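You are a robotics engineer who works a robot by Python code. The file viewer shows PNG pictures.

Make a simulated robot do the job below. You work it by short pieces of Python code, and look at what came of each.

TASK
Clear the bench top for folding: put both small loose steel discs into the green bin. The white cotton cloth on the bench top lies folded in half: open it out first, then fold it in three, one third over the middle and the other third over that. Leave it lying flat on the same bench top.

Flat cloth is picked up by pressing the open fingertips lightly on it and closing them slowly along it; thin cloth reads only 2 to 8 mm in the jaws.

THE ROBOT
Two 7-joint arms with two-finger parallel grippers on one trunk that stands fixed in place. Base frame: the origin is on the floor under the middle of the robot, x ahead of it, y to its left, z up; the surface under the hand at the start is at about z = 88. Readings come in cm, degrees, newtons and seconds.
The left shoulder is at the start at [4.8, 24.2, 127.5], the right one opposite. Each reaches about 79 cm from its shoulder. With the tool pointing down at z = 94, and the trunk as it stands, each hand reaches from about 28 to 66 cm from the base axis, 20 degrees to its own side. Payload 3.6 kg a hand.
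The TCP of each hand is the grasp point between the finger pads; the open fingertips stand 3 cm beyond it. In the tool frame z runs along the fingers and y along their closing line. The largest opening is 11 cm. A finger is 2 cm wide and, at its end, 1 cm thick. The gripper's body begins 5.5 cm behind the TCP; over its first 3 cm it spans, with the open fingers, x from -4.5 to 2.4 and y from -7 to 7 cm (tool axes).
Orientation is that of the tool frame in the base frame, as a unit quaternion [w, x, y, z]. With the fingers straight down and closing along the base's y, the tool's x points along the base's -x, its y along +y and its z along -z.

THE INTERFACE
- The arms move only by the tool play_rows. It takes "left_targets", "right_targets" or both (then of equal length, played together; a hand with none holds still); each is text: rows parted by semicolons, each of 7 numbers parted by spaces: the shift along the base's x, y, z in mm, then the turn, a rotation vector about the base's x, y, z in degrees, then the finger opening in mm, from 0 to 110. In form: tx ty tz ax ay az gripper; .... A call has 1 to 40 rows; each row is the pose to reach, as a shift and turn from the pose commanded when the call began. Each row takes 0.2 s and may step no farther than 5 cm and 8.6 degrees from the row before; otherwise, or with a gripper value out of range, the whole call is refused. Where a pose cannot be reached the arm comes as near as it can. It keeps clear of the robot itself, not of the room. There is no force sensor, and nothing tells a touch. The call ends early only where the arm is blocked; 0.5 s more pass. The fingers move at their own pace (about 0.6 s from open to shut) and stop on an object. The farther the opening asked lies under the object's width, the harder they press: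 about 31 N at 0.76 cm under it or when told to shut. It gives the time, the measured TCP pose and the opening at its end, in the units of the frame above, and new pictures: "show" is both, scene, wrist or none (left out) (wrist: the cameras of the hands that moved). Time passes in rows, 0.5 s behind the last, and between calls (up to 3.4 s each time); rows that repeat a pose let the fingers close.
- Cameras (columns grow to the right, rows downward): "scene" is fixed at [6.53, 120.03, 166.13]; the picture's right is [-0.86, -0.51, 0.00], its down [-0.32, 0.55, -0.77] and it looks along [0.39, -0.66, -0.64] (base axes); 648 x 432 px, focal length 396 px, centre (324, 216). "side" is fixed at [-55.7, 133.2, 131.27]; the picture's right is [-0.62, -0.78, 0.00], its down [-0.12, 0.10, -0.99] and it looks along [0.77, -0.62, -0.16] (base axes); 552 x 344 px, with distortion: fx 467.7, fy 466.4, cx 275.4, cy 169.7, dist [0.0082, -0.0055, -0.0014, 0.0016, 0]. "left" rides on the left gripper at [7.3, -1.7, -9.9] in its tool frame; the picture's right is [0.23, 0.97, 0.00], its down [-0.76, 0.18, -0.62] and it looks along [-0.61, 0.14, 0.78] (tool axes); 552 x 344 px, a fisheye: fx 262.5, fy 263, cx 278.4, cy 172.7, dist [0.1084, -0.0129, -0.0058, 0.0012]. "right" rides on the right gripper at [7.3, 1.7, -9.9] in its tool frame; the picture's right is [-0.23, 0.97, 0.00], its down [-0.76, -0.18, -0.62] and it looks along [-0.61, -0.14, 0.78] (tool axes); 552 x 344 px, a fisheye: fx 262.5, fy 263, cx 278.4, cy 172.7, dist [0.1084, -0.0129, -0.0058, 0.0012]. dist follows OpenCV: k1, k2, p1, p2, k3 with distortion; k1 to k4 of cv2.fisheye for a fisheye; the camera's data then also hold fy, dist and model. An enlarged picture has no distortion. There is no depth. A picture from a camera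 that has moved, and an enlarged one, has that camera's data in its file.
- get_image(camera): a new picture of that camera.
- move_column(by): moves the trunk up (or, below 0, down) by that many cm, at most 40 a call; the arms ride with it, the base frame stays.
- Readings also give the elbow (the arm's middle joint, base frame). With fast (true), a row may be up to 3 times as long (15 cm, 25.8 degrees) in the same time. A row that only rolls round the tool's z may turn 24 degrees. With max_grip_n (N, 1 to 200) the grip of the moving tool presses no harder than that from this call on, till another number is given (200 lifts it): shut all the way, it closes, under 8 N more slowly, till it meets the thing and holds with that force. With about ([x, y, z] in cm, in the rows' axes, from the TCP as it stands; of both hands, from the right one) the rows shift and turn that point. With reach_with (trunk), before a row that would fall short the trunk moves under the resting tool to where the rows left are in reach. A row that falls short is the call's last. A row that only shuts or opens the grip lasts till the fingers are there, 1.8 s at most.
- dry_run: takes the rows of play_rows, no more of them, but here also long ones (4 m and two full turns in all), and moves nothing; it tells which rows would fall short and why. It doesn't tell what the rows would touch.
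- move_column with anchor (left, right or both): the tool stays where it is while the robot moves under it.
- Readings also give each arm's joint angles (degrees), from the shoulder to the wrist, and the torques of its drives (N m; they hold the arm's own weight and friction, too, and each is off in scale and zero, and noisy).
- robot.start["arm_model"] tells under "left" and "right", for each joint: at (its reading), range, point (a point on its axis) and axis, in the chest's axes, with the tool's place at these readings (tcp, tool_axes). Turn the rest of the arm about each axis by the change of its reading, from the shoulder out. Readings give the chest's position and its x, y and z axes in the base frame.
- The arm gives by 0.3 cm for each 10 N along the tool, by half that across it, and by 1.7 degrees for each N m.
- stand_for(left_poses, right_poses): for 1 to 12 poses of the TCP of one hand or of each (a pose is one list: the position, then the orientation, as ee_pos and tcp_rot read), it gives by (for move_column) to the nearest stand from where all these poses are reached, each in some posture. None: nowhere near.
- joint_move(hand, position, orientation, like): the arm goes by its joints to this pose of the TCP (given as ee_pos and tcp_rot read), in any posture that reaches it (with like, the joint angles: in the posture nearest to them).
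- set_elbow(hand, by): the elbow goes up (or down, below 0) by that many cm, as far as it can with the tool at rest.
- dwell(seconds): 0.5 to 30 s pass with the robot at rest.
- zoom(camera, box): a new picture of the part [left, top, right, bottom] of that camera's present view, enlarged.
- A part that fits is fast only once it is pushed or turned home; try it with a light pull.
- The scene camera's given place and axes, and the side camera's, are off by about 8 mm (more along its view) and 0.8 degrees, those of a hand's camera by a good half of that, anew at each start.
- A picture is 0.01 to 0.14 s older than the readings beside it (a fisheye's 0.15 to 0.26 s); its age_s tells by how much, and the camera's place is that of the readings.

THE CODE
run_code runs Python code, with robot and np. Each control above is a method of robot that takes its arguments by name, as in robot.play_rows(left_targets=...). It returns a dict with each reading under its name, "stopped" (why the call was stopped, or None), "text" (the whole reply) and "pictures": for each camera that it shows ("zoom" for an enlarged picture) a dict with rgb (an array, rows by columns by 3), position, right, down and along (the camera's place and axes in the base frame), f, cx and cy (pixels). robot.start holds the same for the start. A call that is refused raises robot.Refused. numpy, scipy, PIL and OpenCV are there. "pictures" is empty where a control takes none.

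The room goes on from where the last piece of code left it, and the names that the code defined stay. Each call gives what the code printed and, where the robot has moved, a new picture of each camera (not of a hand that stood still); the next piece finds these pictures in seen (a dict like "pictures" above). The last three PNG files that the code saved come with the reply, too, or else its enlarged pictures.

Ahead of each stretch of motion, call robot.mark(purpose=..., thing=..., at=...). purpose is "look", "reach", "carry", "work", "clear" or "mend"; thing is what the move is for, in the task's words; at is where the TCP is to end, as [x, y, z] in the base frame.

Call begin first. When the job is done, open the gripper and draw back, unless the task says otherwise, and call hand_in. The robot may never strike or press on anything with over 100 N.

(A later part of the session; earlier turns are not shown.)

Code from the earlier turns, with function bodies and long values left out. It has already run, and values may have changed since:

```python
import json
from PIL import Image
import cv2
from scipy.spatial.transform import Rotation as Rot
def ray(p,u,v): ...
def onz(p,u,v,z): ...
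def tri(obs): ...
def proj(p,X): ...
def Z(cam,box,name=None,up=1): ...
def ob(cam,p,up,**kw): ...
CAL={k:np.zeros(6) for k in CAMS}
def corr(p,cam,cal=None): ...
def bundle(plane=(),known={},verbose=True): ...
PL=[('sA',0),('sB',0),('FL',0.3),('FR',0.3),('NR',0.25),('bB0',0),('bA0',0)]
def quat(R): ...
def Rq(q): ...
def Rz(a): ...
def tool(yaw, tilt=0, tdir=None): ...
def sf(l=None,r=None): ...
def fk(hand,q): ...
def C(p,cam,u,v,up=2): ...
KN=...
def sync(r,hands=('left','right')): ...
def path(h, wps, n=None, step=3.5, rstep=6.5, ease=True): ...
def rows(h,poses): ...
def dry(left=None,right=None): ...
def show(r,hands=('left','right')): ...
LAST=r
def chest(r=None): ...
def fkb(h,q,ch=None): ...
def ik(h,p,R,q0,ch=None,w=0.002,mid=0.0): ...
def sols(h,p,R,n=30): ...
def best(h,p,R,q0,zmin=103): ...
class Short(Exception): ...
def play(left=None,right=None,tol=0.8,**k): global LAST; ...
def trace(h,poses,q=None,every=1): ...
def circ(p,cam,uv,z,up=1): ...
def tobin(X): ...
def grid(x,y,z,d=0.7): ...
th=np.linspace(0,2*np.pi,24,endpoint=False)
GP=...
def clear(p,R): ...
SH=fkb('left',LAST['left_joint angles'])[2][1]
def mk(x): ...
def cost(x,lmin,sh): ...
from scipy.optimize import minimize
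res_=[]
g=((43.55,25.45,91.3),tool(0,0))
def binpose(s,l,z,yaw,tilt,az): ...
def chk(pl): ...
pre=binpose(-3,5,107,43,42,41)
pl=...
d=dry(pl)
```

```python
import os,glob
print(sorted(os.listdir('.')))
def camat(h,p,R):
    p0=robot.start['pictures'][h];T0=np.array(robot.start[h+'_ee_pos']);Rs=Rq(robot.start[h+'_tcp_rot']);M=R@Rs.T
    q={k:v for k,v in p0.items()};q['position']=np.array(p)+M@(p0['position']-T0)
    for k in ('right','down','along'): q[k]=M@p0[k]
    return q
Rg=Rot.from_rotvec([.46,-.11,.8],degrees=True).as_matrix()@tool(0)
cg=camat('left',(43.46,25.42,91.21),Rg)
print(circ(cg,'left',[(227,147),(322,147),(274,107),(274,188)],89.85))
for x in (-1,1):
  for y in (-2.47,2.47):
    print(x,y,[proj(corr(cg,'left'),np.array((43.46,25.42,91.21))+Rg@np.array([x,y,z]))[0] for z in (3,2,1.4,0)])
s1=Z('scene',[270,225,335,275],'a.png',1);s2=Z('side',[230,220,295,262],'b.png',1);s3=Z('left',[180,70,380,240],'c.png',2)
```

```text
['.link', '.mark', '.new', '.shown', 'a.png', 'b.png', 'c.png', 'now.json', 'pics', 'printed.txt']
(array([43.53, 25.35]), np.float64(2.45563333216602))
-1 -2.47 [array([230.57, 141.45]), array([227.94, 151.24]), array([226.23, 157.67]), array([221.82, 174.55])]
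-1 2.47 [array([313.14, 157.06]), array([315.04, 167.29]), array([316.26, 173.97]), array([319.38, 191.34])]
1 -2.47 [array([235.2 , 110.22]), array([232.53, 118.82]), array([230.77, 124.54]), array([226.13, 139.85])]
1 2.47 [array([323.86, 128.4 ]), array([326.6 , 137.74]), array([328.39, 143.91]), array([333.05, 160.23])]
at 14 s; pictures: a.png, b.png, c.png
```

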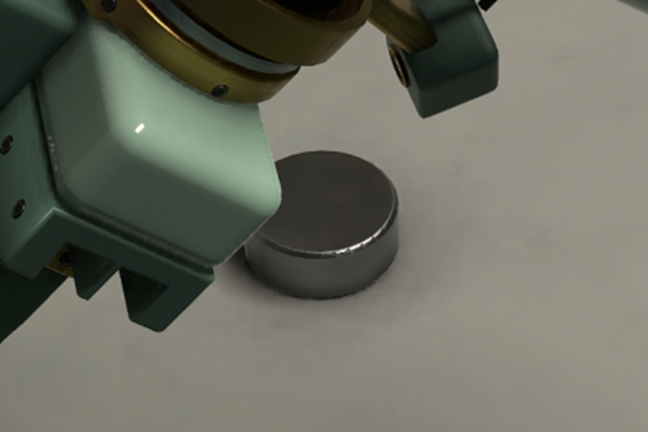

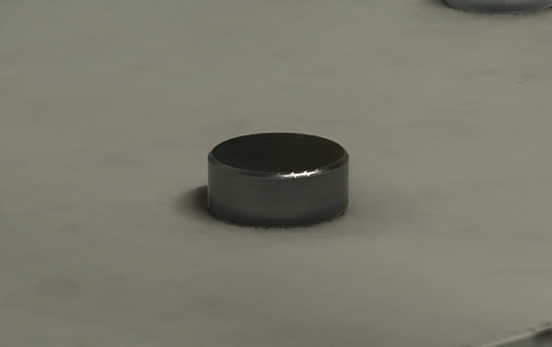

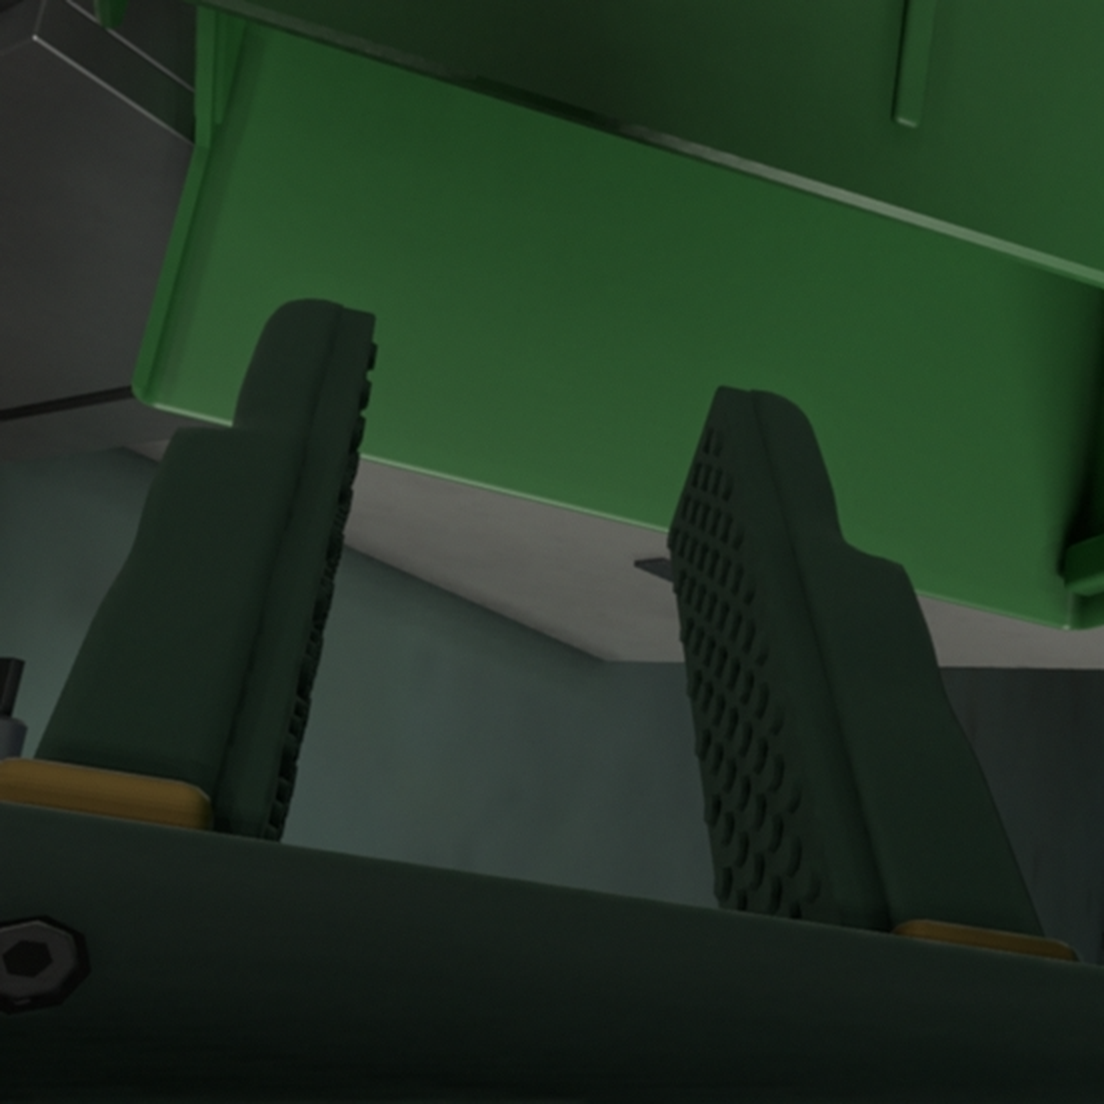

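```python
fs=sorted(os.listdir('pics'));print(fs[-14:])
print('dark now',circ(s1,'scene',[(398,200),(321,151),(321,252)],89.85),tri([C(s1,'scene',321,201,1),C(s2,'side',279,155,1)]))
print('bottom front',onz(*C(s2,'side',279,227,1),87.8))
```

```text
['109_left.json', '109_left.png', '109_right.json', '109_right.png', '109_scene.json', '109_scene.png', '109_side.json', '109_side.png', '110_zoom.json', '110_zoom.png', '111_zoom.json', '111_zoom.png', '112_zoom.json', '112_zoom.png']
dark now (array([49.71, 53.87]), np.float64(2.3301090066872767)) (array([49.89, 53.86, 89.73]), [0.01, 0.01])
bottom front [48.15 55.18 87.8 ]
at 14 s; pictures: none, as the robot has not moved
```

```python
print([f for f in fs if f.endswith('_left.png')])
L=[f for f in fs if f.endswith('_left.png')]
for f in L: print(f,open('pics/'+f.replace('.png','.json')).read()[:200])
```

```text
['000_left.png', '001_left.png', '033_left.png', '086_left.png', '093_left.png', '096_left.png', '098_left.png', '100_left.png', '103_left.png', '106_left.png', '109_left.png']
000_left.png {"position": [18.2, 37.25, 135.52], "right": [-0.2286, 0.9735, -0.001], "down": [0.7611, 0.1794, 0.6234], "along": [0.607, 0.1417, -0.7819], "f": 262.5, "cx": 278.4, "cy": 172.7, "fy": 263.0, "dist": 
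001_left.png {"position": [18.2, 37.25, 135.52], "right": [-0.2286, 0.9735, -0.001], "down": [0.7611, 0.1794, 0.6234], "along": [0.607, 0.1417, -0.7819], "f": 262.5, "cx": 278.4, "cy": 172.7, "fy": 263.0, "dist": 
033_left.png {"position": [18.2, 37.25, 135.52], "right": [-0.2286, 0.9735, -0.001], "down": [0.7611, 0.1794, 0.6234], "along": [0.607, 0.1417, -0.7819], "f": 262.5, "cx": 278.4, "cy": 172.7, "fy": 263.0, "dist": 
086_left.png {"position": [18.2, 37.25, 135.52], "right": [-0.2286, 0.9735, -0.001], "down": [0.7611, 0.1794, 0.6234], "along": [0.607, 0.1417, -0.7819], "f": 262.5, "cx": 278.4, "cy": 172.7, "fy": 263.0, "dist": 
093_left.png {"position": [18.2, 37.25, 135.52], "right": [-0.2286, 0.9735, -0.001], "down": [0.7611, 0.1794, 0.6234], "along": [0.607, 0.1417, -0.7819], "f": 262.5, "cx": 278.4, "cy": 172.7, "fy": 263.0, "dist": 
096_left.png {"position": [40.51, 30.23, 104.57], "right": [-0.2077, 0.978, 0.0163], "down": [0.8987, 0.1843, 0.398], "along": [0.3862, 0.0973, -0.9172], "f": 262.5, "cx": 278.4, "cy": 172.7, "fy": 263.0, "dist": 
098_left.png {"position": [40.51, 30.23, 104.57], "right": [-0.2077, 0.978, 0.0163], "down": [0.8987, 0.1843, 0.398], "along": [0.3862, 0.0973, -0.9172], "f": 262.5, "cx": 278.4, "cy": 172.7, "fy": 263.0, "dist": 
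100_left.png {"position": [40.51, 30.23, 104.57], "right": [-0.2077, 0.978, 0.0163], "down": [0.8987, 0.1843, 0.398], "along": [0.3862, 0.0973, -0.9172], "f": 262.5, "cx": 278.4, "cy": 172.7, "fy": 263.0, "dist": 
103_left.png {"position": [35.64, 23.68, 104.5], "right": [-0.2389, 0.971, -0.0018], "down": [0.7268, 0.1799, 0.6628], "along": [0.644, 0.1571, -0.7487], "f": 262.5, "cx": 278.4, "cy": 172.7, "fy": 263.0, "dist": 
106_left.png {"position": [36.14, 23.51, 101.0], "right": [-0.239, 0.971, 0.0089], "down": [0.7582, 0.1809, 0.6265], "along": [0.6067, 0.1565, -0.7794], "f": 262.5, "cx": 278.4, "cy": 172.7, "fy": 263.0, "dist": [
109_left.png {"position": [39.7, 66.37, 109.56], "right": [-0.7885, 0.5902, -0.1732], "down": [-0.0254, 0.2501, 0.9679], "along": [0.6145, 0.7676, -0.1822], "f": 262.5, "cx": 278.4, "cy": 172.7, "fy": 263.0, "dist
at 14 s; pictures: none, as the robot has not moved
```

```python
def load(n):
    d=json.load(open('pics/'+n+'.json'));d={k:(np.array(v) if isinstance(v,list) else v) for k,v in d.items()};d['rgb']=np.array(Image.open('pics/'+n+'.png').convert('RGB'));return d
def crop(p,box,up,name,pts=None,cam=None):
    im=np.array(Image.fromarray(p['rgb']).crop(box).resize(((box[2]-box[0])*up,(box[3]-box[1])*up),Image.BICUBIC))
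    if pts is not None:
        for u,v in proj(corr(p,cam),pts): cv2.circle(im,(int((u+.5-box[0])*up),int((v+.5-box[1])*up)),3,(255,0,0),-1)
    Image.fromarray(im).save(name)
T=np.array((43.46,25.42,91.21))
pts=[T+Rg@np.array([x,y,3]) for x in (-1,1) for y in (-2.47,2.47)]+[(43.53+2.5*np.cos(t),25.35+2.5*np.sin(t),z) for t in th[::2] for z in (87.8,89.8)]
crop(load('106_left'),(190,70,370,220),6,'a.png',pts,'left')
crop(load('106_side'),(320,195,375,245),16,'b.png',pts[:4],'side')
crop(load('106_scene'),(340,175,390,225),16,'c.png',pts[:4],'scene')
```

```text
at 14 s; pictures: a.png, b.png, c.png
```

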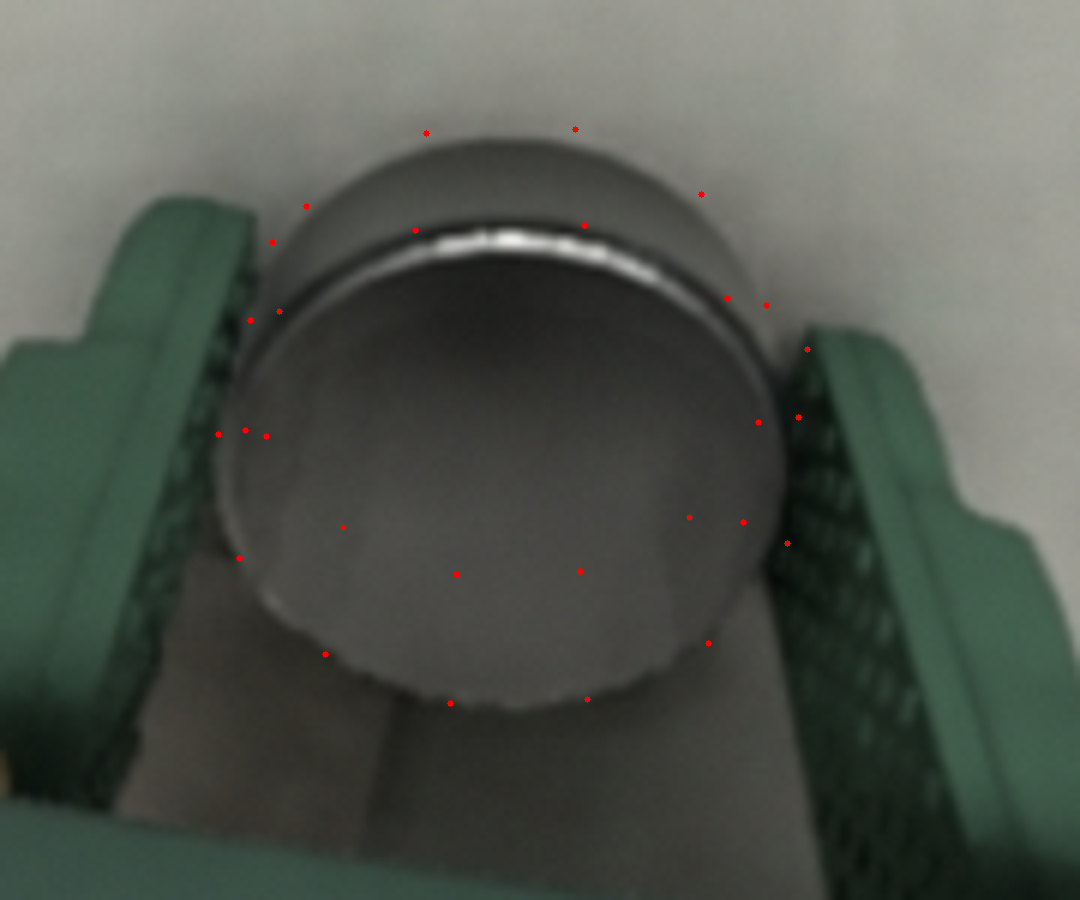

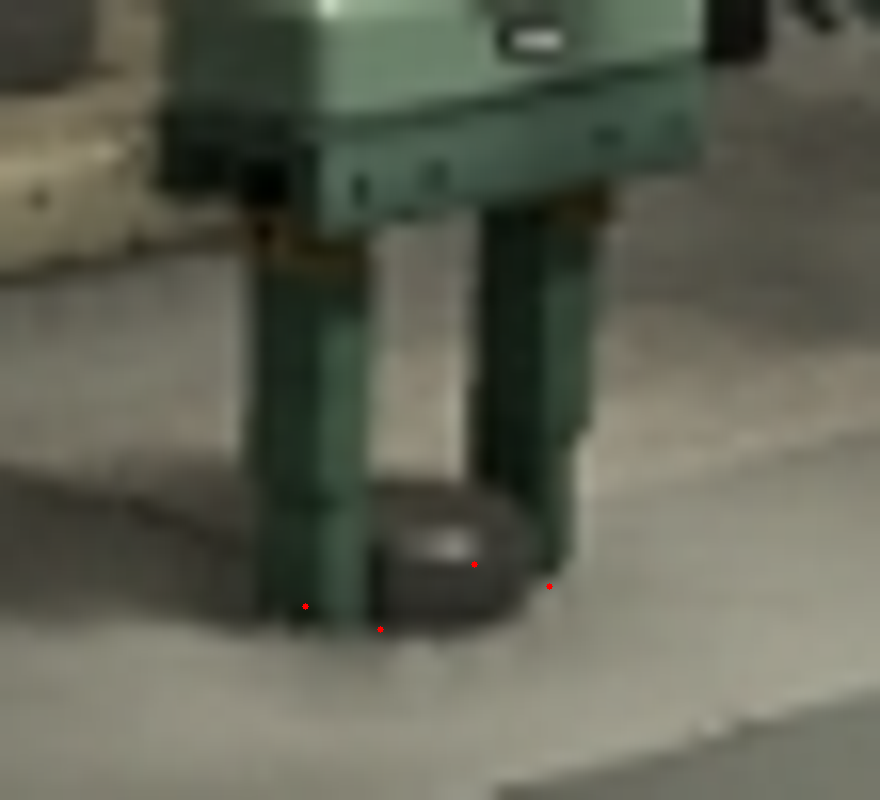

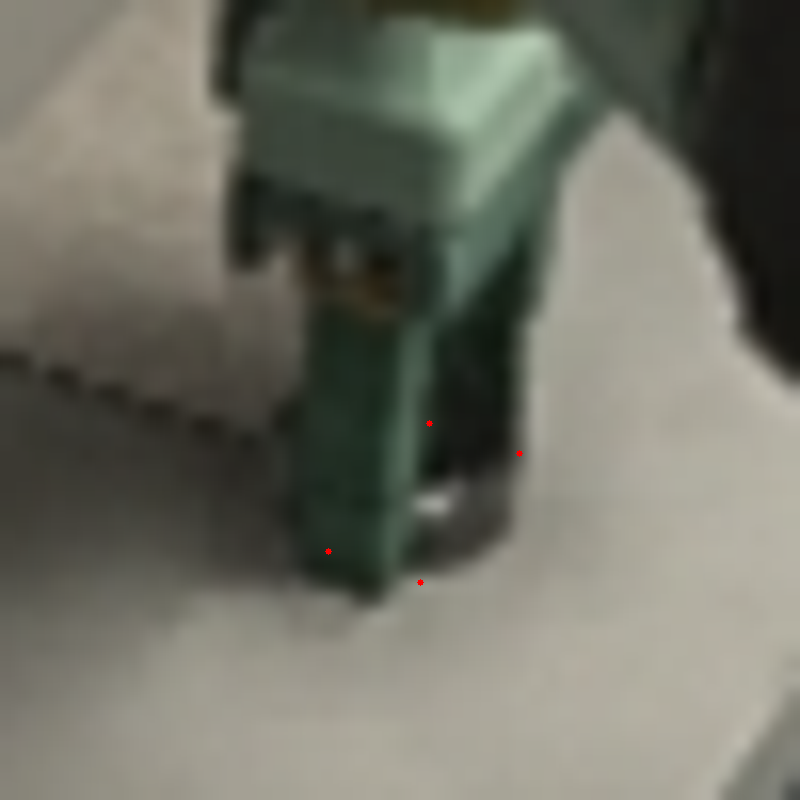

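```python
def disc_tcp(c,yaw,tilt,ztip,off=0.45):
    R=tool(yaw,tilt);corner=R@np.array([1.,0,3]) if tilt>0 else R@np.array([0,0,3.])
    u=np.array([np.cos(np.radians(yaw)),np.sin(np.radians(yaw)),0])
    return np.array([c[0],c[1],ztip])-off*u-corner,R
gp,gR=disc_tcp((49.85,53.87),42,25,87.8);print(gp)
pl=path('left',[((48,62,103),tool(42,33),70),(gp+[0,0,3.6],gR,76)])
chk(pl);trace('left',pl,every=3);d=dry(pl)
if d['text'].startswith('every'):
    robot.mark(purpose='mend',thing='dark steel disc',at=list(map(float,gp)))
    r=play(pl)
    zl=Z('left',[170,10,400,200],'a.png',1)
```

```text
[49.25 53.33 90.94]
clear [3.94 4.56 5.04 5.92 8.04 9.   9.   9.   9.   9.  ]
wrist [52.29 50.82 49.05 47.05 45.06 43.28 41.7  40.49 39.62 38.98]
1 [ 47.43  73.91 106.84] [  38.  101.   13.   71.  107. -100.   51.] 0.00 [ 16.  55. 106.]
4 [ 47.73  66.01 104.78] [  52.   98.    1.   89.  112. -113.   71.] 0.00 [ 15.  55. 105.]
7 [48.47 57.68 99.85] [  49.  101.   -5.  104.  119. -112.   87.] 0.00 [ 15.  55. 106.]
10 [49.25 53.33 94.54] [  41.   99.   -4.  111.  118. -110.   95.] 0.00 [ 16.  55. 105.]
every row is in reach
t 16.8 stopped None
left [49.08 53.43 94.55] err [-0.17  0.1   0.01] rot [0.05 0.44 0.96] w 7.55 elbow [16.37, 55.08, 104.8] 
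  q [39.1, 99.0, -0.7, 110.2, 118.6, -111.7, 96.7] tau [5.94, 13.87, 6.99, -2.14, -0.26, 0.05, -0.11]
["left joints allow a turn about the tool's z of: [270.0, -110.0]"]
chest [13.21, 0.06, 99.95]
at 17 s; pictures: scene, left, side, a.png
```

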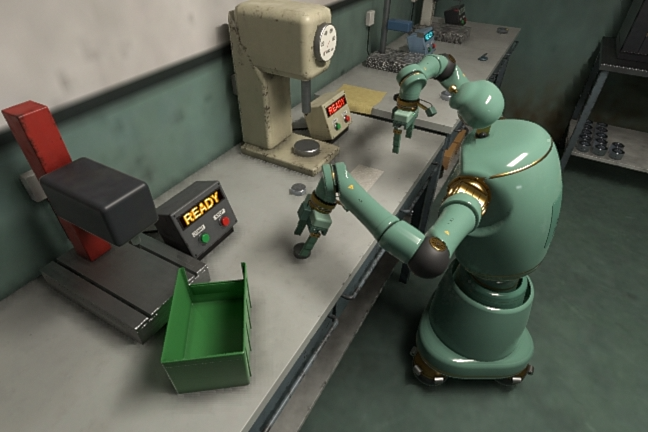

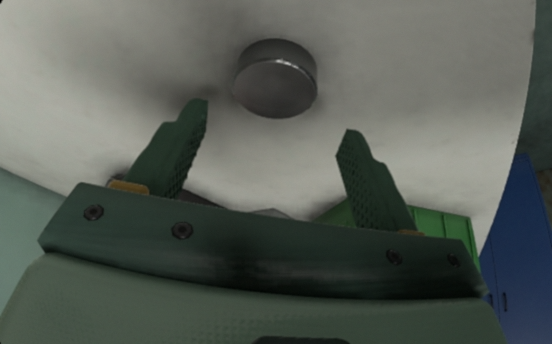

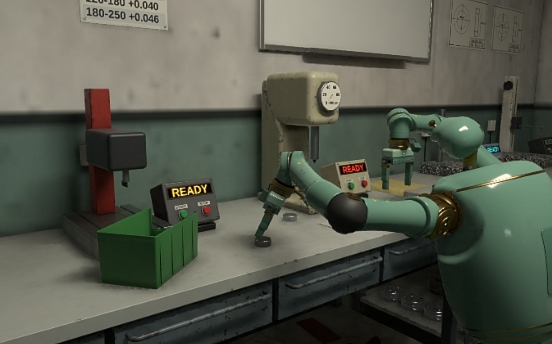

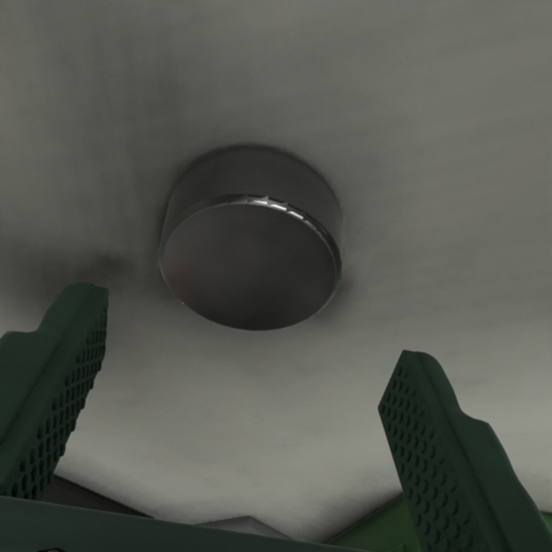

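```python
T=np.array(r['left_ee_pos']);Rt=Rq(r['left_tcp_rot']);w=r['left_gripper_width']/2+0.08
ob('left',zl,1,f1=(107,289),f2=(104,355),f3=(405,350),f4=(379,408))
for k,v in dict(f1=(1,-w,3),f2=(-1,-w,3),f3=(1,w,3),f4=(-1,w,3)).items(): KN[k]=T+Rt@np.array(v);print(k,proj(corr(zl,'left'),KN[k]))
P,TZ=bundle(PL,KN,verbose=False);print(TZ,CAL)
for k in ('f1','f2','f3','f4'): print(proj(corr(zl,'left'),KN[k]))
for z in (89.5,89.7,89.9): print(z,circ(zl,'left',[(160,258),(342,266),(250,197),(255,330)],z))
```

```text
f1 [[109.65 298.19]]
f2 [[105.6  366.75]]
f3 [[402.46 358.14]]
f4 [[376.02 417.34]]
87.85317183195191 {'scene': array([ 0.03,  0.23, -0.21,  0.63,  1.  , -0.08]), 'side': array([ 0.07,  0.37,  0.45,  0.07, -0.1 , -0.12]), 'left': array([ 0.09,  0.23,  0.26, -0.04, -0.01,  0.39]), 'right': array([-0.01, -0.02,  0.33, -0.07,  0.07, -0.23])}
[[108.88 288.19]]
[[104.9 358.2]]
[[404.1  349.14]]
[[377.44 409.57]]
89.5 (array([49.9 , 53.68]), np.float64(2.477835444030638))
89.7 (array([49.77, 53.53]), np.float64(2.4327725934457467))
89.9 (array([49.63, 53.38]), np.float64(2.387709742859738))
at 17 s; pictures: none, as the robot has not moved
```

```python
gp,gR=disc_tcp((49.87,53.7),42,25,87.75)
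pl=path('left',[(gp,gR,66)],n=4)
r=play(pl+[(gp,gR,66),(gp,gR,0)])
h0=Z('left',[190,70,370,220],'a.png',1)
robot.mark(purpose='carry',thing='dark steel disc',at=[53,81.5,99.2])
pl=path('left',[(gp+[0,0.3,3.5],gR,0)],n=4)
r=play(pl)
h1=Z('left',[190,70,370,220],'b.png',1)
h2=Z('side',[235,195,300,255],'c.png',1)
```

```text
t 19.3 stopped None
left [49.24 53.24 91.15] err [-0.03  0.08  0.26] rot [-0.04  0.05  0.89] w 4.92 elbow [15.77, 55.33, 103.26] 
  q [50.6, 96.4, -17.5, 112.9, 111.5, -106.5, 96.4] tau [4.2, 11.18, 5.96, -1.81, -0.05, 0.14, -0.09]
["left joints allow a turn about the tool's z of: [270.0, -80.0]"]
chest [12.8, 0.03, 100.5]
t 20.5 stopped None
left [49.01 53.48 94.32] err [-0.26  0.02 -0.07] rot [0.32 0.19 0.75] w 4.92 elbow [18.23, 55.55, 99.58] 
  q [51.6, 87.1, -6.5, 110.2, 118.7, -127.9, 103.6] tau [7.12, 13.89, 8.48, -1.12, -1.12, 0.02, -0.04]
["left joints allow a turn about the tool's z of: [290.0, -70.0]"]
chest [12.38, -0.06, 100.57]
at 20 s; pictures: scene, left, side, a.png, b.png, c.png
```

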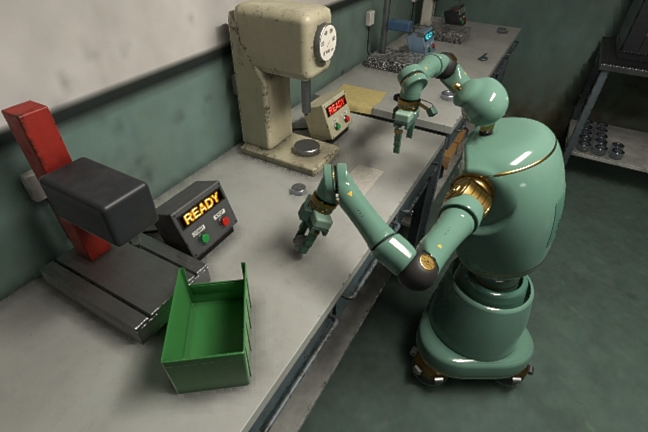

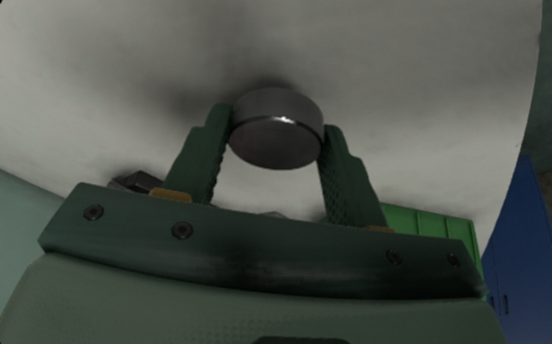

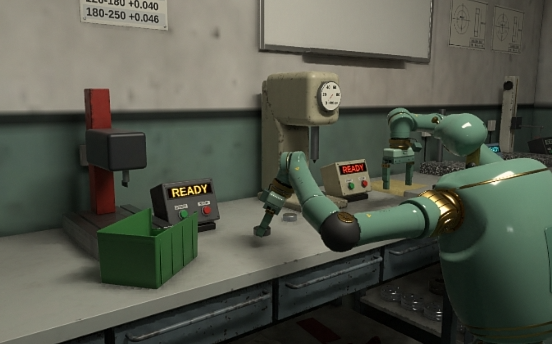

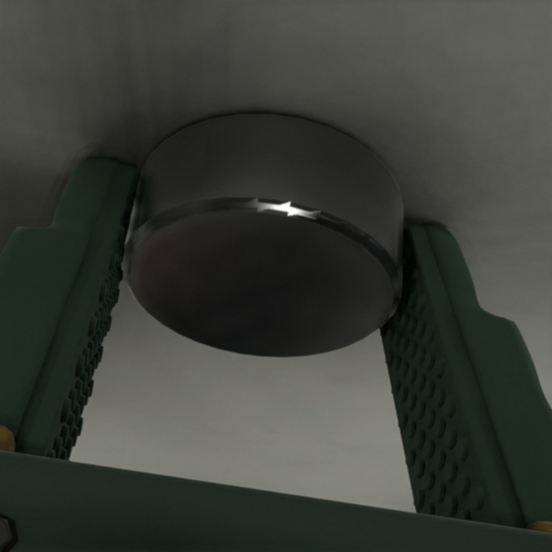

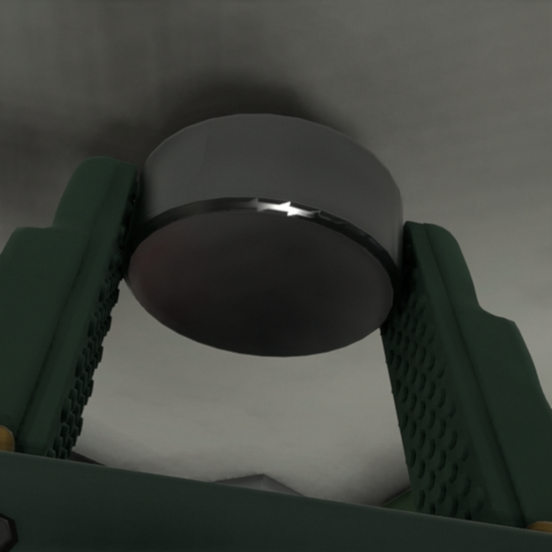

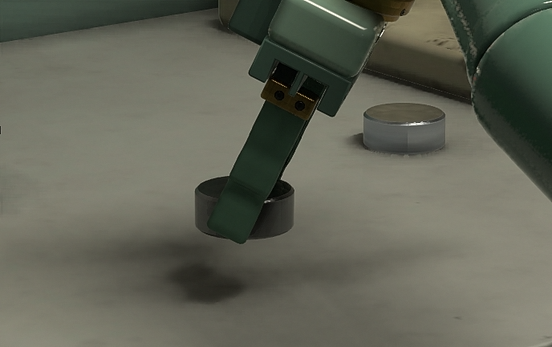

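```python
SH=fkb('left',LAST['left_joint angles'])[2][1];print(SH)
p109=load('109_left')
crop(p109,(180,0,500,200),4,'a.png',[P[k] for k in ('bA','bB','bC','bD')]+[P['bD']+(P['bB']-P['bD'])*t for t in (.25,.5,.75)],'left')
def setdisc(tg):
    global GP
    Rd=tool(0,tg).T@tool(0,0);c0=tool(0,tg).T@(tool(0,tg)@np.array([1.,0,3])+np.array([0.45,0,1.]))
    GP=np.vstack([GP[:-48],np.array([c0+Rd@np.array([2.5*np.cos(t),2.5*np.sin(t),z]) for t in th for z in (-1,1)])])
setdisc(25)
rel=binpose(4.7,6.0,99.5,42,40,41)
pl=path('left',[((48.5,60,100.5),tool(42,30),0),((47.8,71,105.2),tool(42,37),0),(*binpose(0,5.8,105.3,42,42,41),0),(*binpose(3.6,6,102.5,42,43,41),0),(*rel,0)],step=2.8)
chk(pl);trace('left',pl,every=3);d=dry(pl)
```

```text
[14.21 24.09 99.91]
clear [9.   9.   9.   9.   9.   8.36 6.01 4.02 2.87 2.3  1.79 1.19 1.25 1.92
 1.9  1.29]
wrist [40.08 40.77 41.62 42.66 43.89 45.43 47.26 49.19 50.98 52.91 54.88 56.41
 57.47 58.06 58.57 59.1 ]
1 [49.12 54.44 95.57] [  54.   86.   -6.  108.  119. -130.  101.] 0.00 [18. 55. 99.]
4 [48.64 58.46 99.42] [  59.   85.   -4.  101.  119. -134.   95.] 0.00 [ 18.  55. 100.]
7 [ 48.04  65.37 103.61] [  72.   80.   -4.   88.  111. -140.   82.] 0.00 [20. 55. 99.]
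10 [ 48.12  74.22 105.26] [  86.   73.   -4.   68.   86. -128.   52.] 0.00 [24. 54. 99.]
13 [ 51.01  79.99 103.9 ] [ 103.   68.  -12.   46.   65. -107.   28.] 0.00 [ 27.  53. 101.]
16 [52.86 81.35 99.5 ] [107.  65. -16.  34.  59. -97.  21.] 0.00 [ 29.  52. 102.]
every row is in reach
at 20 s; pictures: scene, side, a.png
```

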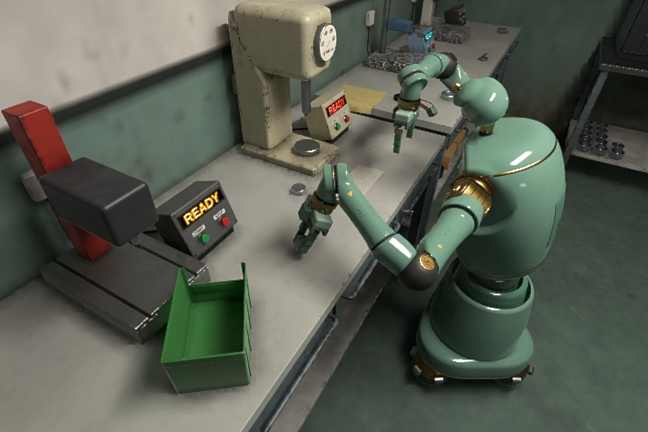

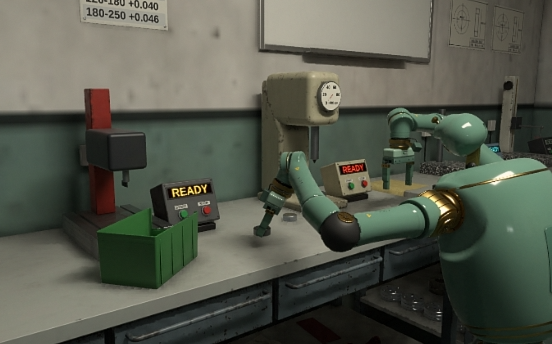

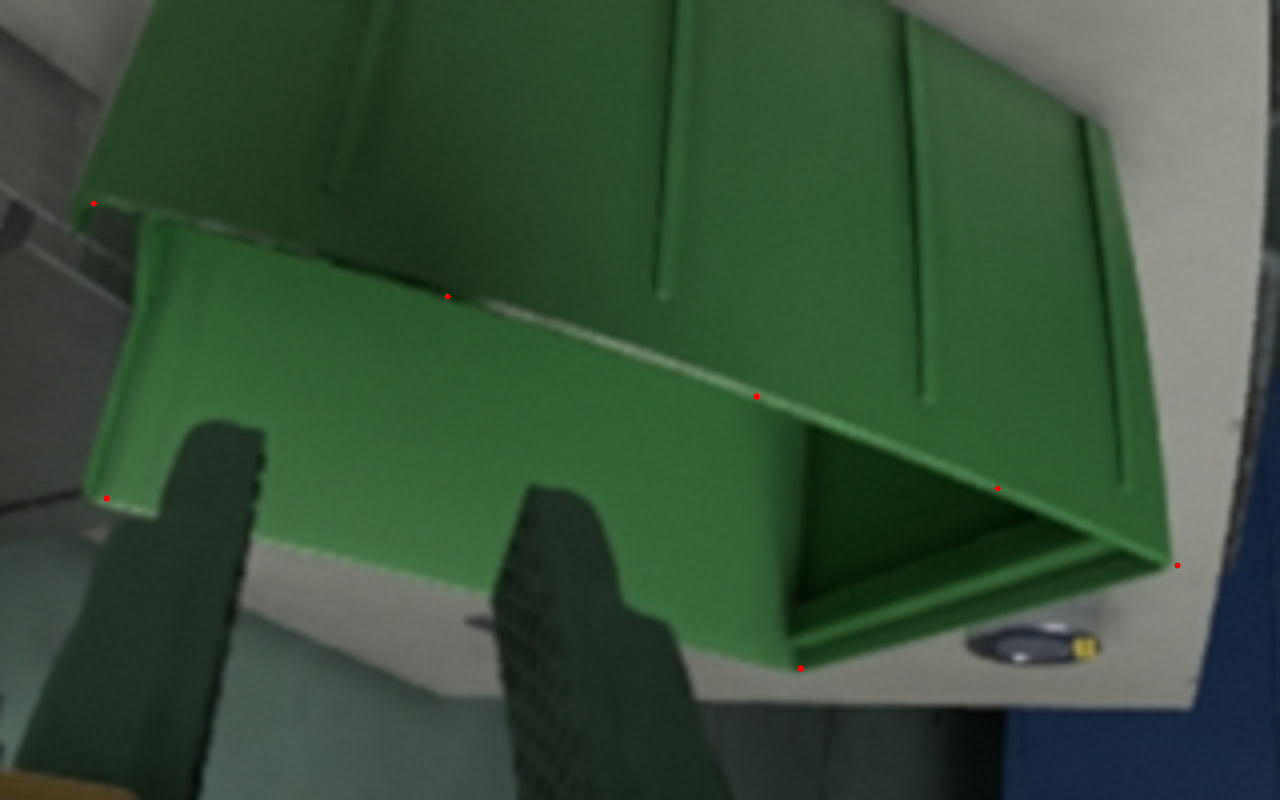

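```python
pl=path('left',[((48.5,60,100.5),tool(42,30),0),((47.8,71,105.8),tool(42,37),0),(*binpose(0.2,5.8,106,42,43,41),0),(*binpose(3.7,6,102.7,42,43,41),0),(*rel,0)],step=2.8)
chk(pl);d=dry(pl)
if d['text'].startswith('every'):
    r=play(pl)
    h2=Z('side',[130,170,230,250],'c.png',1)
```

```text
clear [9.   9.   9.   9.   9.   8.81 6.84 4.84 3.71 3.12 2.7  2.17 1.49 1.8
 2.12 1.94 1.29]
wrist [40.05 40.7  41.49 42.45 43.6  45.02 46.75 48.63 50.44 52.07 53.87 55.62
 57.01 57.86 58.25 58.69 59.1 ]
every row is in reach
t 24.4 stopped None
left [52.89 81.29 99.46] err [ 0.03 -0.06 -0.04] rot [-0.03  0.1   0.67] w 4.92 elbow [28.71, 51.89, 101.05] 
  q [104.7, 64.8, -11.7, 37.2, 58.7, -100.1, 22.6] tau [9.25, 1.88, 1.39, 5.56, 0.28, 0.9, -0.06]
["left joints allow a turn about the tool's z of: [190.0, -160.0]"]
chest [12.99, 0.05, 100.3]
at 24 s; pictures: scene, left, side, c.png
```

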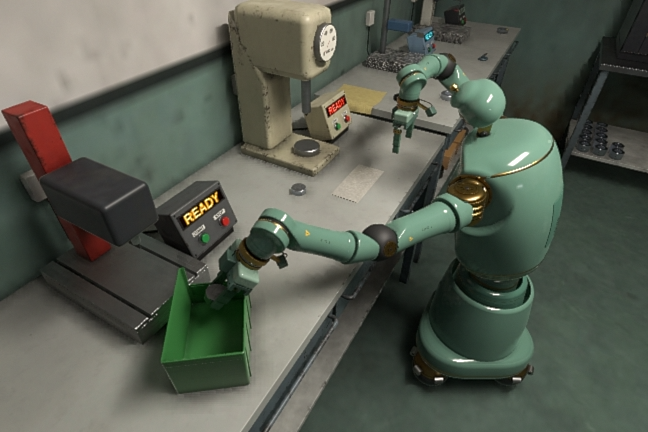

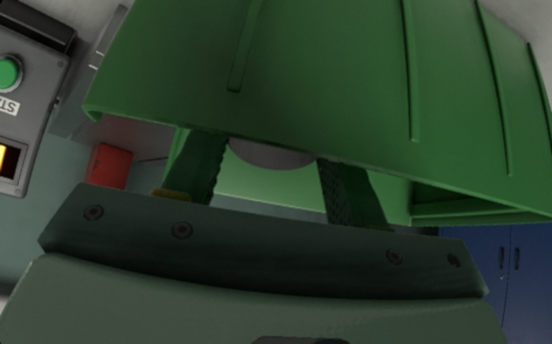

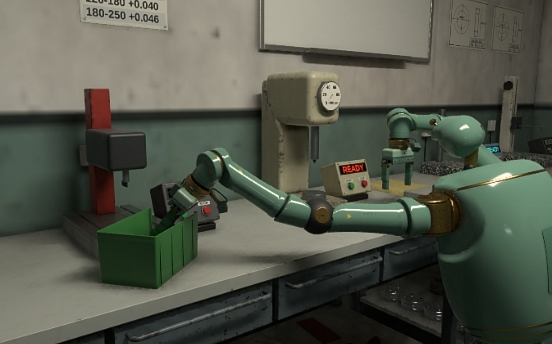

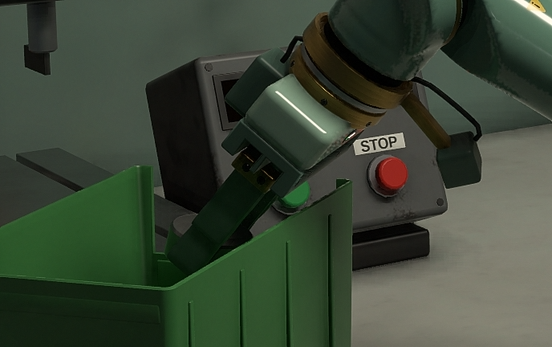

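```python
robot.mark(purpose='clear',thing='dark steel disc',at=[49,77,106])
r=play([(*rel,64)])
gp,gR=disc_tcp((66.4,29.66),15,25,88.1)
pl=path('left',[(*binpose(3.5,6,102.7,42,43,41),66),(*binpose(0,5.8,106,42,43,41),68),((49.5,68,106),tool(38,37),72),((58,45,100.5),tool(25,28),76),(gp+[0,0,3.6],gR,76)])
GPs=GP;GP=GP[:-48];chk(pl);GP=GPs;trace('left',pl,every=3);d=dry(pl)
if d['text'].startswith('every'):
    robot.mark(purpose='reach',thing='bright steel disc',at=list(map(float,gp)))
    r=play(pl)
    zl=Z('left',[170,10,400,200],'a.png',1)
    h2=Z('scene',[150,250,270,400],'c.png',1)
```

```text
t 25.0 stopped None
left [52.89 81.27 99.47] err [ 0.03 -0.08 -0.03] rot [-0.03  0.1   0.67] w 6.4 elbow [28.76, 51.91, 101.04] 
  q [104.8, 64.8, -11.8, 37.1, 58.6, -100.1, 22.5] tau [7.81, 1.89, 1.07, 5.07, 0.22, 0.63, -0.06]
["left joints allow a turn about the tool's z of: [190.0, -160.0]"]
chest [12.98, 0.04, 100.31]
clear [2.01 2.47 2.56 2.61 2.56 3.08 4.43 5.61 6.84 9.   9.   9.   9.   9.
 9.   9.   9.   9.   9.   9.   9.   9.  ]
wrist [58.46 57.93 57.14 56.   54.61 52.93 51.11 49.33 47.69 46.28 45.15 44.31
 43.74 43.38 43.16 43.15 43.32 43.61 43.99 44.43 44.91 45.43]
1 [ 52.44  81.03 101.33] [ 103.   66.  -10.   42.   61. -102.   24.] 0.00 [ 28.  52. 101.]
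4 [ 49.28  78.38 106.  ] [  99.   69.   -5.   56.   70. -118.   36.] 0.00 [ 27.  53. 100.]
7 [ 49.43  70.05 106.  ] [  86.   73.   -4.   76.   96. -138.   63.] 0.00 [24. 54. 98.]
10 [ 51.22  59.88 105.01] [  90.   77.  -20.   92.  120. -147.   88.] 0.00 [23. 54. 99.]
13 [ 55.84  49.64 101.97] [  96.   69.  -34.   99.  127. -150.  103.] 0.00 [28. 53. 99.]
16 [59.85 40.85 99.19] [  99.   58.  -42.  101.  126. -149.  110.] 0.00 [33. 50. 98.]
19 [63.03 34.32 96.82] [  99.   49.  -45.   99.  121. -148.  111.] 0.00 [37. 46. 97.]
22 [65.62 29.45 94.84] [  97.   40.  -45.   95.  115. -146.  109.] 0.00 [40. 43. 96.]
every row is in reach
t 29.9 stopped None
left [65.54 29.49 94.95] err [-0.08  0.04  0.11] rot [0.47 0.1  0.89] w 7.62 elbow [38.99, 43.39, 97.26] 
  q [100.7, 42.2, -51.6, 94.6, 114.3, -140.4, 107.6] tau [12.63, 0.33, 6.62, 0.2, -0.43, 0.04, -0.14]
["left joints allow a turn about the tool's z of: [290.0, -70.0]"]
chest [12.82, 0.05, 100.42]
at 30 s; pictures: scene, left, side, a.png, c.png
```

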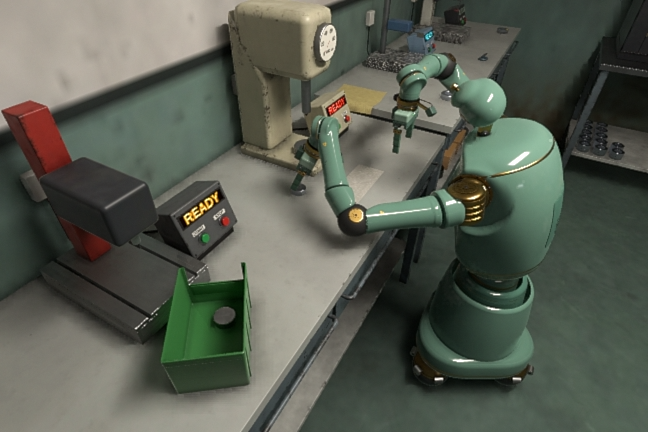

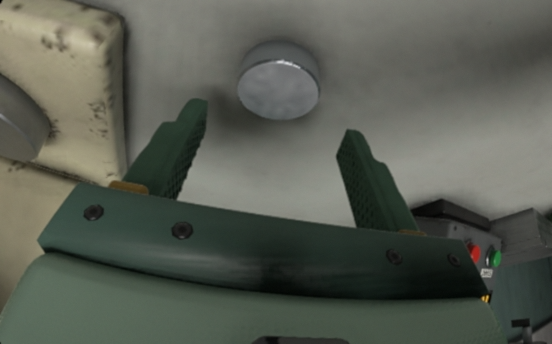

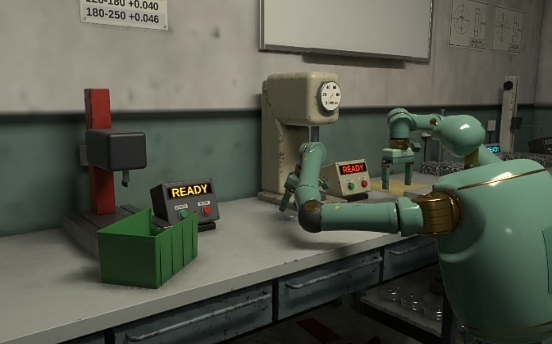

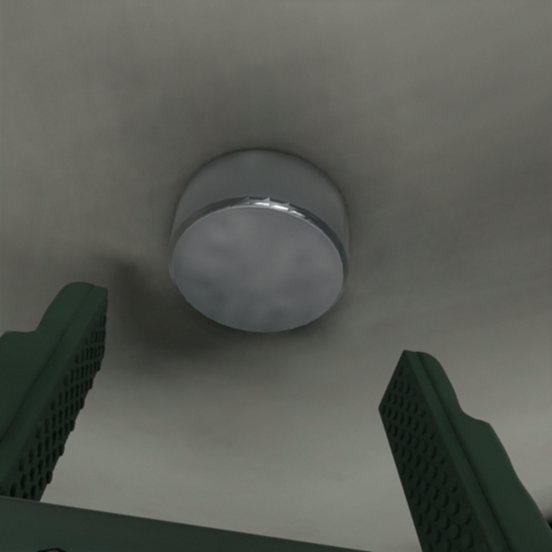

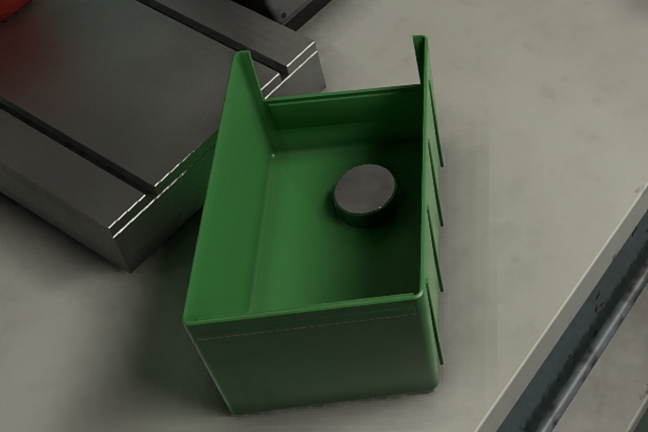

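```python
for z in (89.7,89.9): print(z,circ(zl,'left',[(169,260),(349,268),(259,199),(263,332)],z))
r=robot.set_elbow(hand='left',by=8);LAST=r;show(r,['left']);print(r['text'][-200:])
```

```text
89.7 (array([66.47, 29.42]), np.float64(2.519755658938406))
89.9 (array([66.28, 29.34]), np.float64(2.4743106858962625))
t 31.2 stopped None
left [65.51 29.52 95.  ] err [-0.11  0.07  0.16] rot [ 0.37 -0.02  0.86] w 7.62 elbow [36.86, 45.47, 104.87] 
  q [122.8, 48.7, -84.0, 94.8, 113.9, -113.0, 97.2] tau [11.53, -1.38, 7.58, -1.77, -0.35, -0.06, -0.12]
ight_elbow: [39.47, -25.49, 118.8]
trunk travel left (down, up): [-11.7, 64.6]
chest position: [12.8, -0.06, 100.34]
chest axes: [[0.9344, 0.0, -0.3562], [0.0, 1.0, -0.0002], [0.3562, 0.0002, 0.9344]]
at 31 s; pictures: scene, side
```

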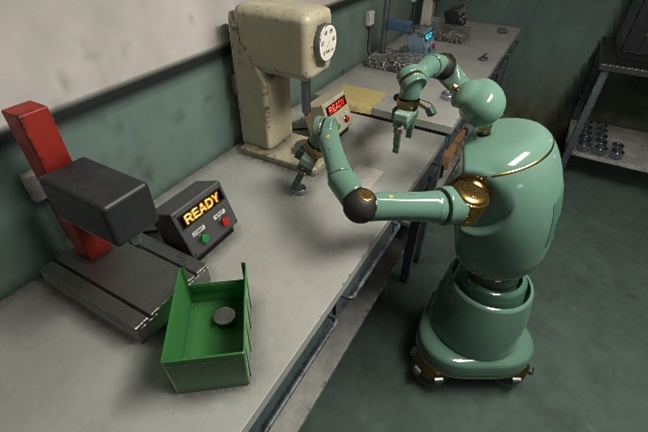

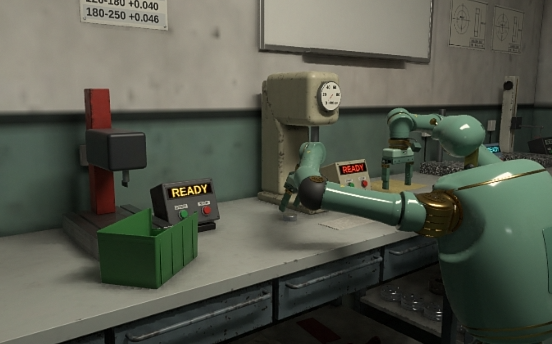

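```python
gp,gR=disc_tcp((66.42,29.42),15,25,87.95)
robot.mark(purpose='reach',thing='bright steel disc',at=list(map(float,gp)))
pl=path('left',[(gp,gR,66)],n=4)
r=play(pl+[(gp,gR,66),(gp,gR,0)])
h0=Z('left',[190,70,370,220],'a.png',1)
hb=Z('scene',[195,290,255,340],'b.png',1)
print(tobin(onz(*C(h2,'scene',365,187,1),90.3)))
print('bin now',[tobin(onz(*C(h2,'scene',u,v,1),100.4)) for u,v in [(184,323),(423,295),(240,52),(421,37)]])
SH=fkb('left',LAST['left_joint angles'])[2][1];print(SH)
rel2=binpose(4.7,11.5,100.2,46,47,50)
pl2=path('left',[(gp+[-0.3,0.8,3.2],gR,0),((58,48,100.5),tool(28,29),0),((48,71,106),tool(42,39),0),(*binpose(0.2,11,106.3,46,49,49),0),(*binpose(3.7,11.5,103.2,46,50,50),0),(*rel2,0)],step=3.0)
chk(pl2);trace('left',pl2,every=3);d=dry(pl2)
```

```text
t 33.2 stopped None
left [65.6  29.28 91.14] err [-0.04  0.07  0.05] rot [0.01 0.16 0.79] w 4.9 elbow [36.74, 46.22, 102.94] 
  q [118.0, 49.9, -84.0, 97.2, 108.6, -108.5, 96.7] tau [11.42, 0.22, 6.13, -1.53, -0.51, -0.23, -0.1]
["left joints allow a turn about the tool's z of: [290.0, -80.0]"]
chest [12.8, -0.09, 100.34]
[[ 5.68  6.27 90.3 ]]
bin now [array([[ 14.5 ,  23.06, 100.4 ]]), array([[ -0.23,  23.13, 100.4 ]]), array([[ 14.1 ,  -0.15, 100.4 ]]), array([[  0.16,   0.08, 100.4 ]])]
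[14.64 24.06 99.68]
clear [9.   9.   9.   9.   9.   9.   9.   9.   9.   9.   9.   9.   9.   9.
 8.23 6.45 5.19 3.93 3.51 3.29 2.84 2.56 2.28 2.01 1.81 2.35 2.18 1.32]
wrist [44.49 44.71 44.74 44.65 44.47 44.23 43.96 43.74 43.65 43.74 44.04 44.45
 44.96 45.62 46.43 47.39 48.49 49.7  50.97 52.18 53.34 54.44 55.47 56.42
 57.27 57.82 58.26 58.77]
1 [65.52 29.52 92.86] [ 120.   50.  -83.   96.  111. -110.   95.] 0.00 [ 37.  46. 103.]
4 [64.64 31.8  95.94] [ 123.   52.  -83.   96.  115. -114.   95.] 0.00 [ 35.  47. 105.]
7 [62.35 37.47 98.07] [ 126.   60.  -82.   98.  118. -117.   94.] 0.00 [ 32.  50. 105.]
10 [58.82 46.04 99.99] [ 129.   71.  -81.   98.  118. -121.   91.] 0.00 [ 27.  53. 104.]
13 [ 54.88  54.56 102.5 ] [ 132.   79.  -78.   95.  117. -124.   85.] 0.00 [ 23.  54. 103.]
16 [ 50.58  63.33 104.94] [ 135.   85.  -75.   88.  112. -124.   75.] 0.00 [ 19.  55. 103.]
19 [ 47.82  71.82 106.03] [ 136.   87.  -73.   76.  101. -116.   59.] 0.00 [ 18.  55. 102.]
22 [ 46.43  79.92 106.27] [136.  86. -73.  62.  87. -98.  41.] 0.00 [ 19.  55. 102.]
25 [ 47.65  84.33 104.78] [135.  82. -73.  47.  81. -85.  28.] 0.00 [ 21.  55. 103.]
28 [ 49.49  85.69 100.2 ] [129.  78. -75.  37.  83. -77.  23.] 0.00 [ 23.  54. 103.]
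every row is in reach
at 33 s; pictures: scene, left, side, a.png, b.png
```

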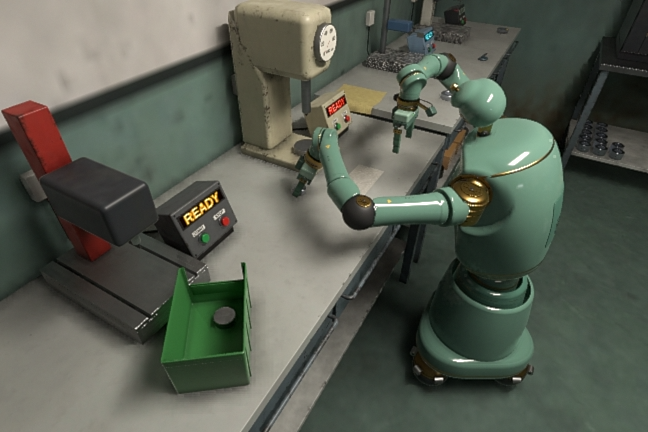

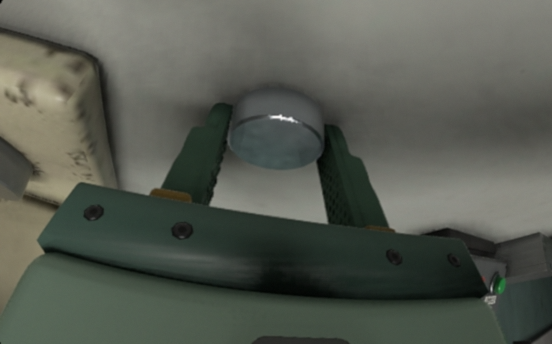

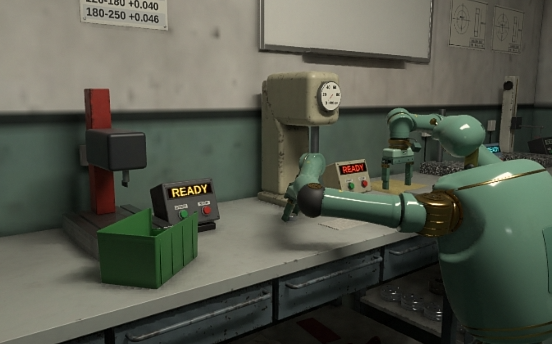

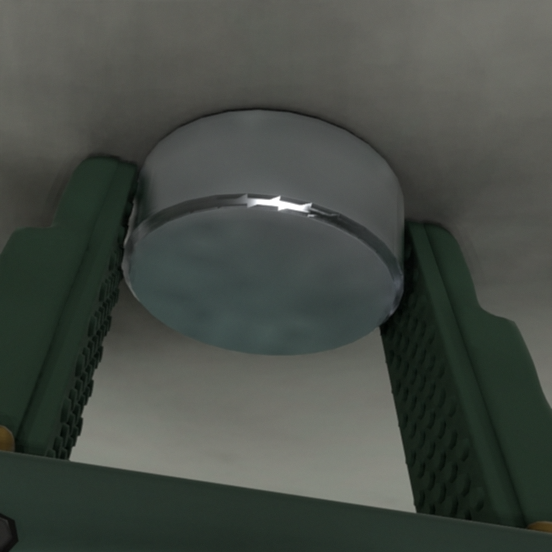

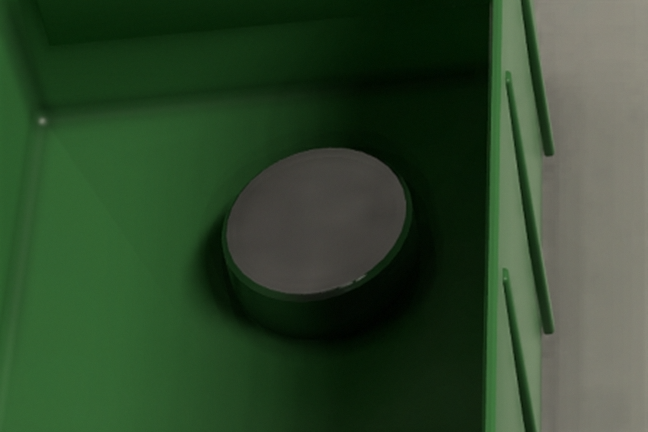

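```python
robot.mark(purpose='carry',thing='bright steel disc',at=list(map(float,rel2[0])))
r=play(pl2)
if r['left_gripper_width']>4.5:
    robot.mark(purpose='clear',thing='bright steel disc',at=list(map(float,rel2[0])))
    r=play([(*rel2,64)])
hb=Z('scene',[150,250,270,400],'b.png',1)
c1=Z('right',[275,70,500,205],'c.png',2)
```

```text
t 39.4 stopped None
left [ 49.34  85.81 100.12] err [-0.15  0.12 -0.08] rot [-0.27  0.01  0.92] w 4.9 elbow [23.17, 54.29, 103.14] 
  q [123.9, 77.8, -67.8, 38.1, 80.1, -78.7, 24.5] tau [7.48, -6.35, 4.11, 3.09, -0.1, 1.05, -0.03]
["left joints allow a turn about the tool's z of: [190.0, -140.0]"]
chest [12.67, 0.06, 100.74]
t 40.1 stopped None
left [ 49.37  85.71 100.39] err [-0.12  0.02  0.19] rot [-0.31  0.11  0.94] w 6.41 elbow [23.51, 53.9, 103.08] 
  q [124.2, 77.5, -67.7, 37.7, 79.9, -78.8, 24.2] tau [6.4, -5.08, 3.67, 2.46, 0.02, 0.78, -0.09]
["left joints allow a turn about the tool's z of: [190.0, -140.0]"]
chest [12.65, 0.04, 100.74]
at 40 s; pictures: scene, left, side, b.png, c.png
```

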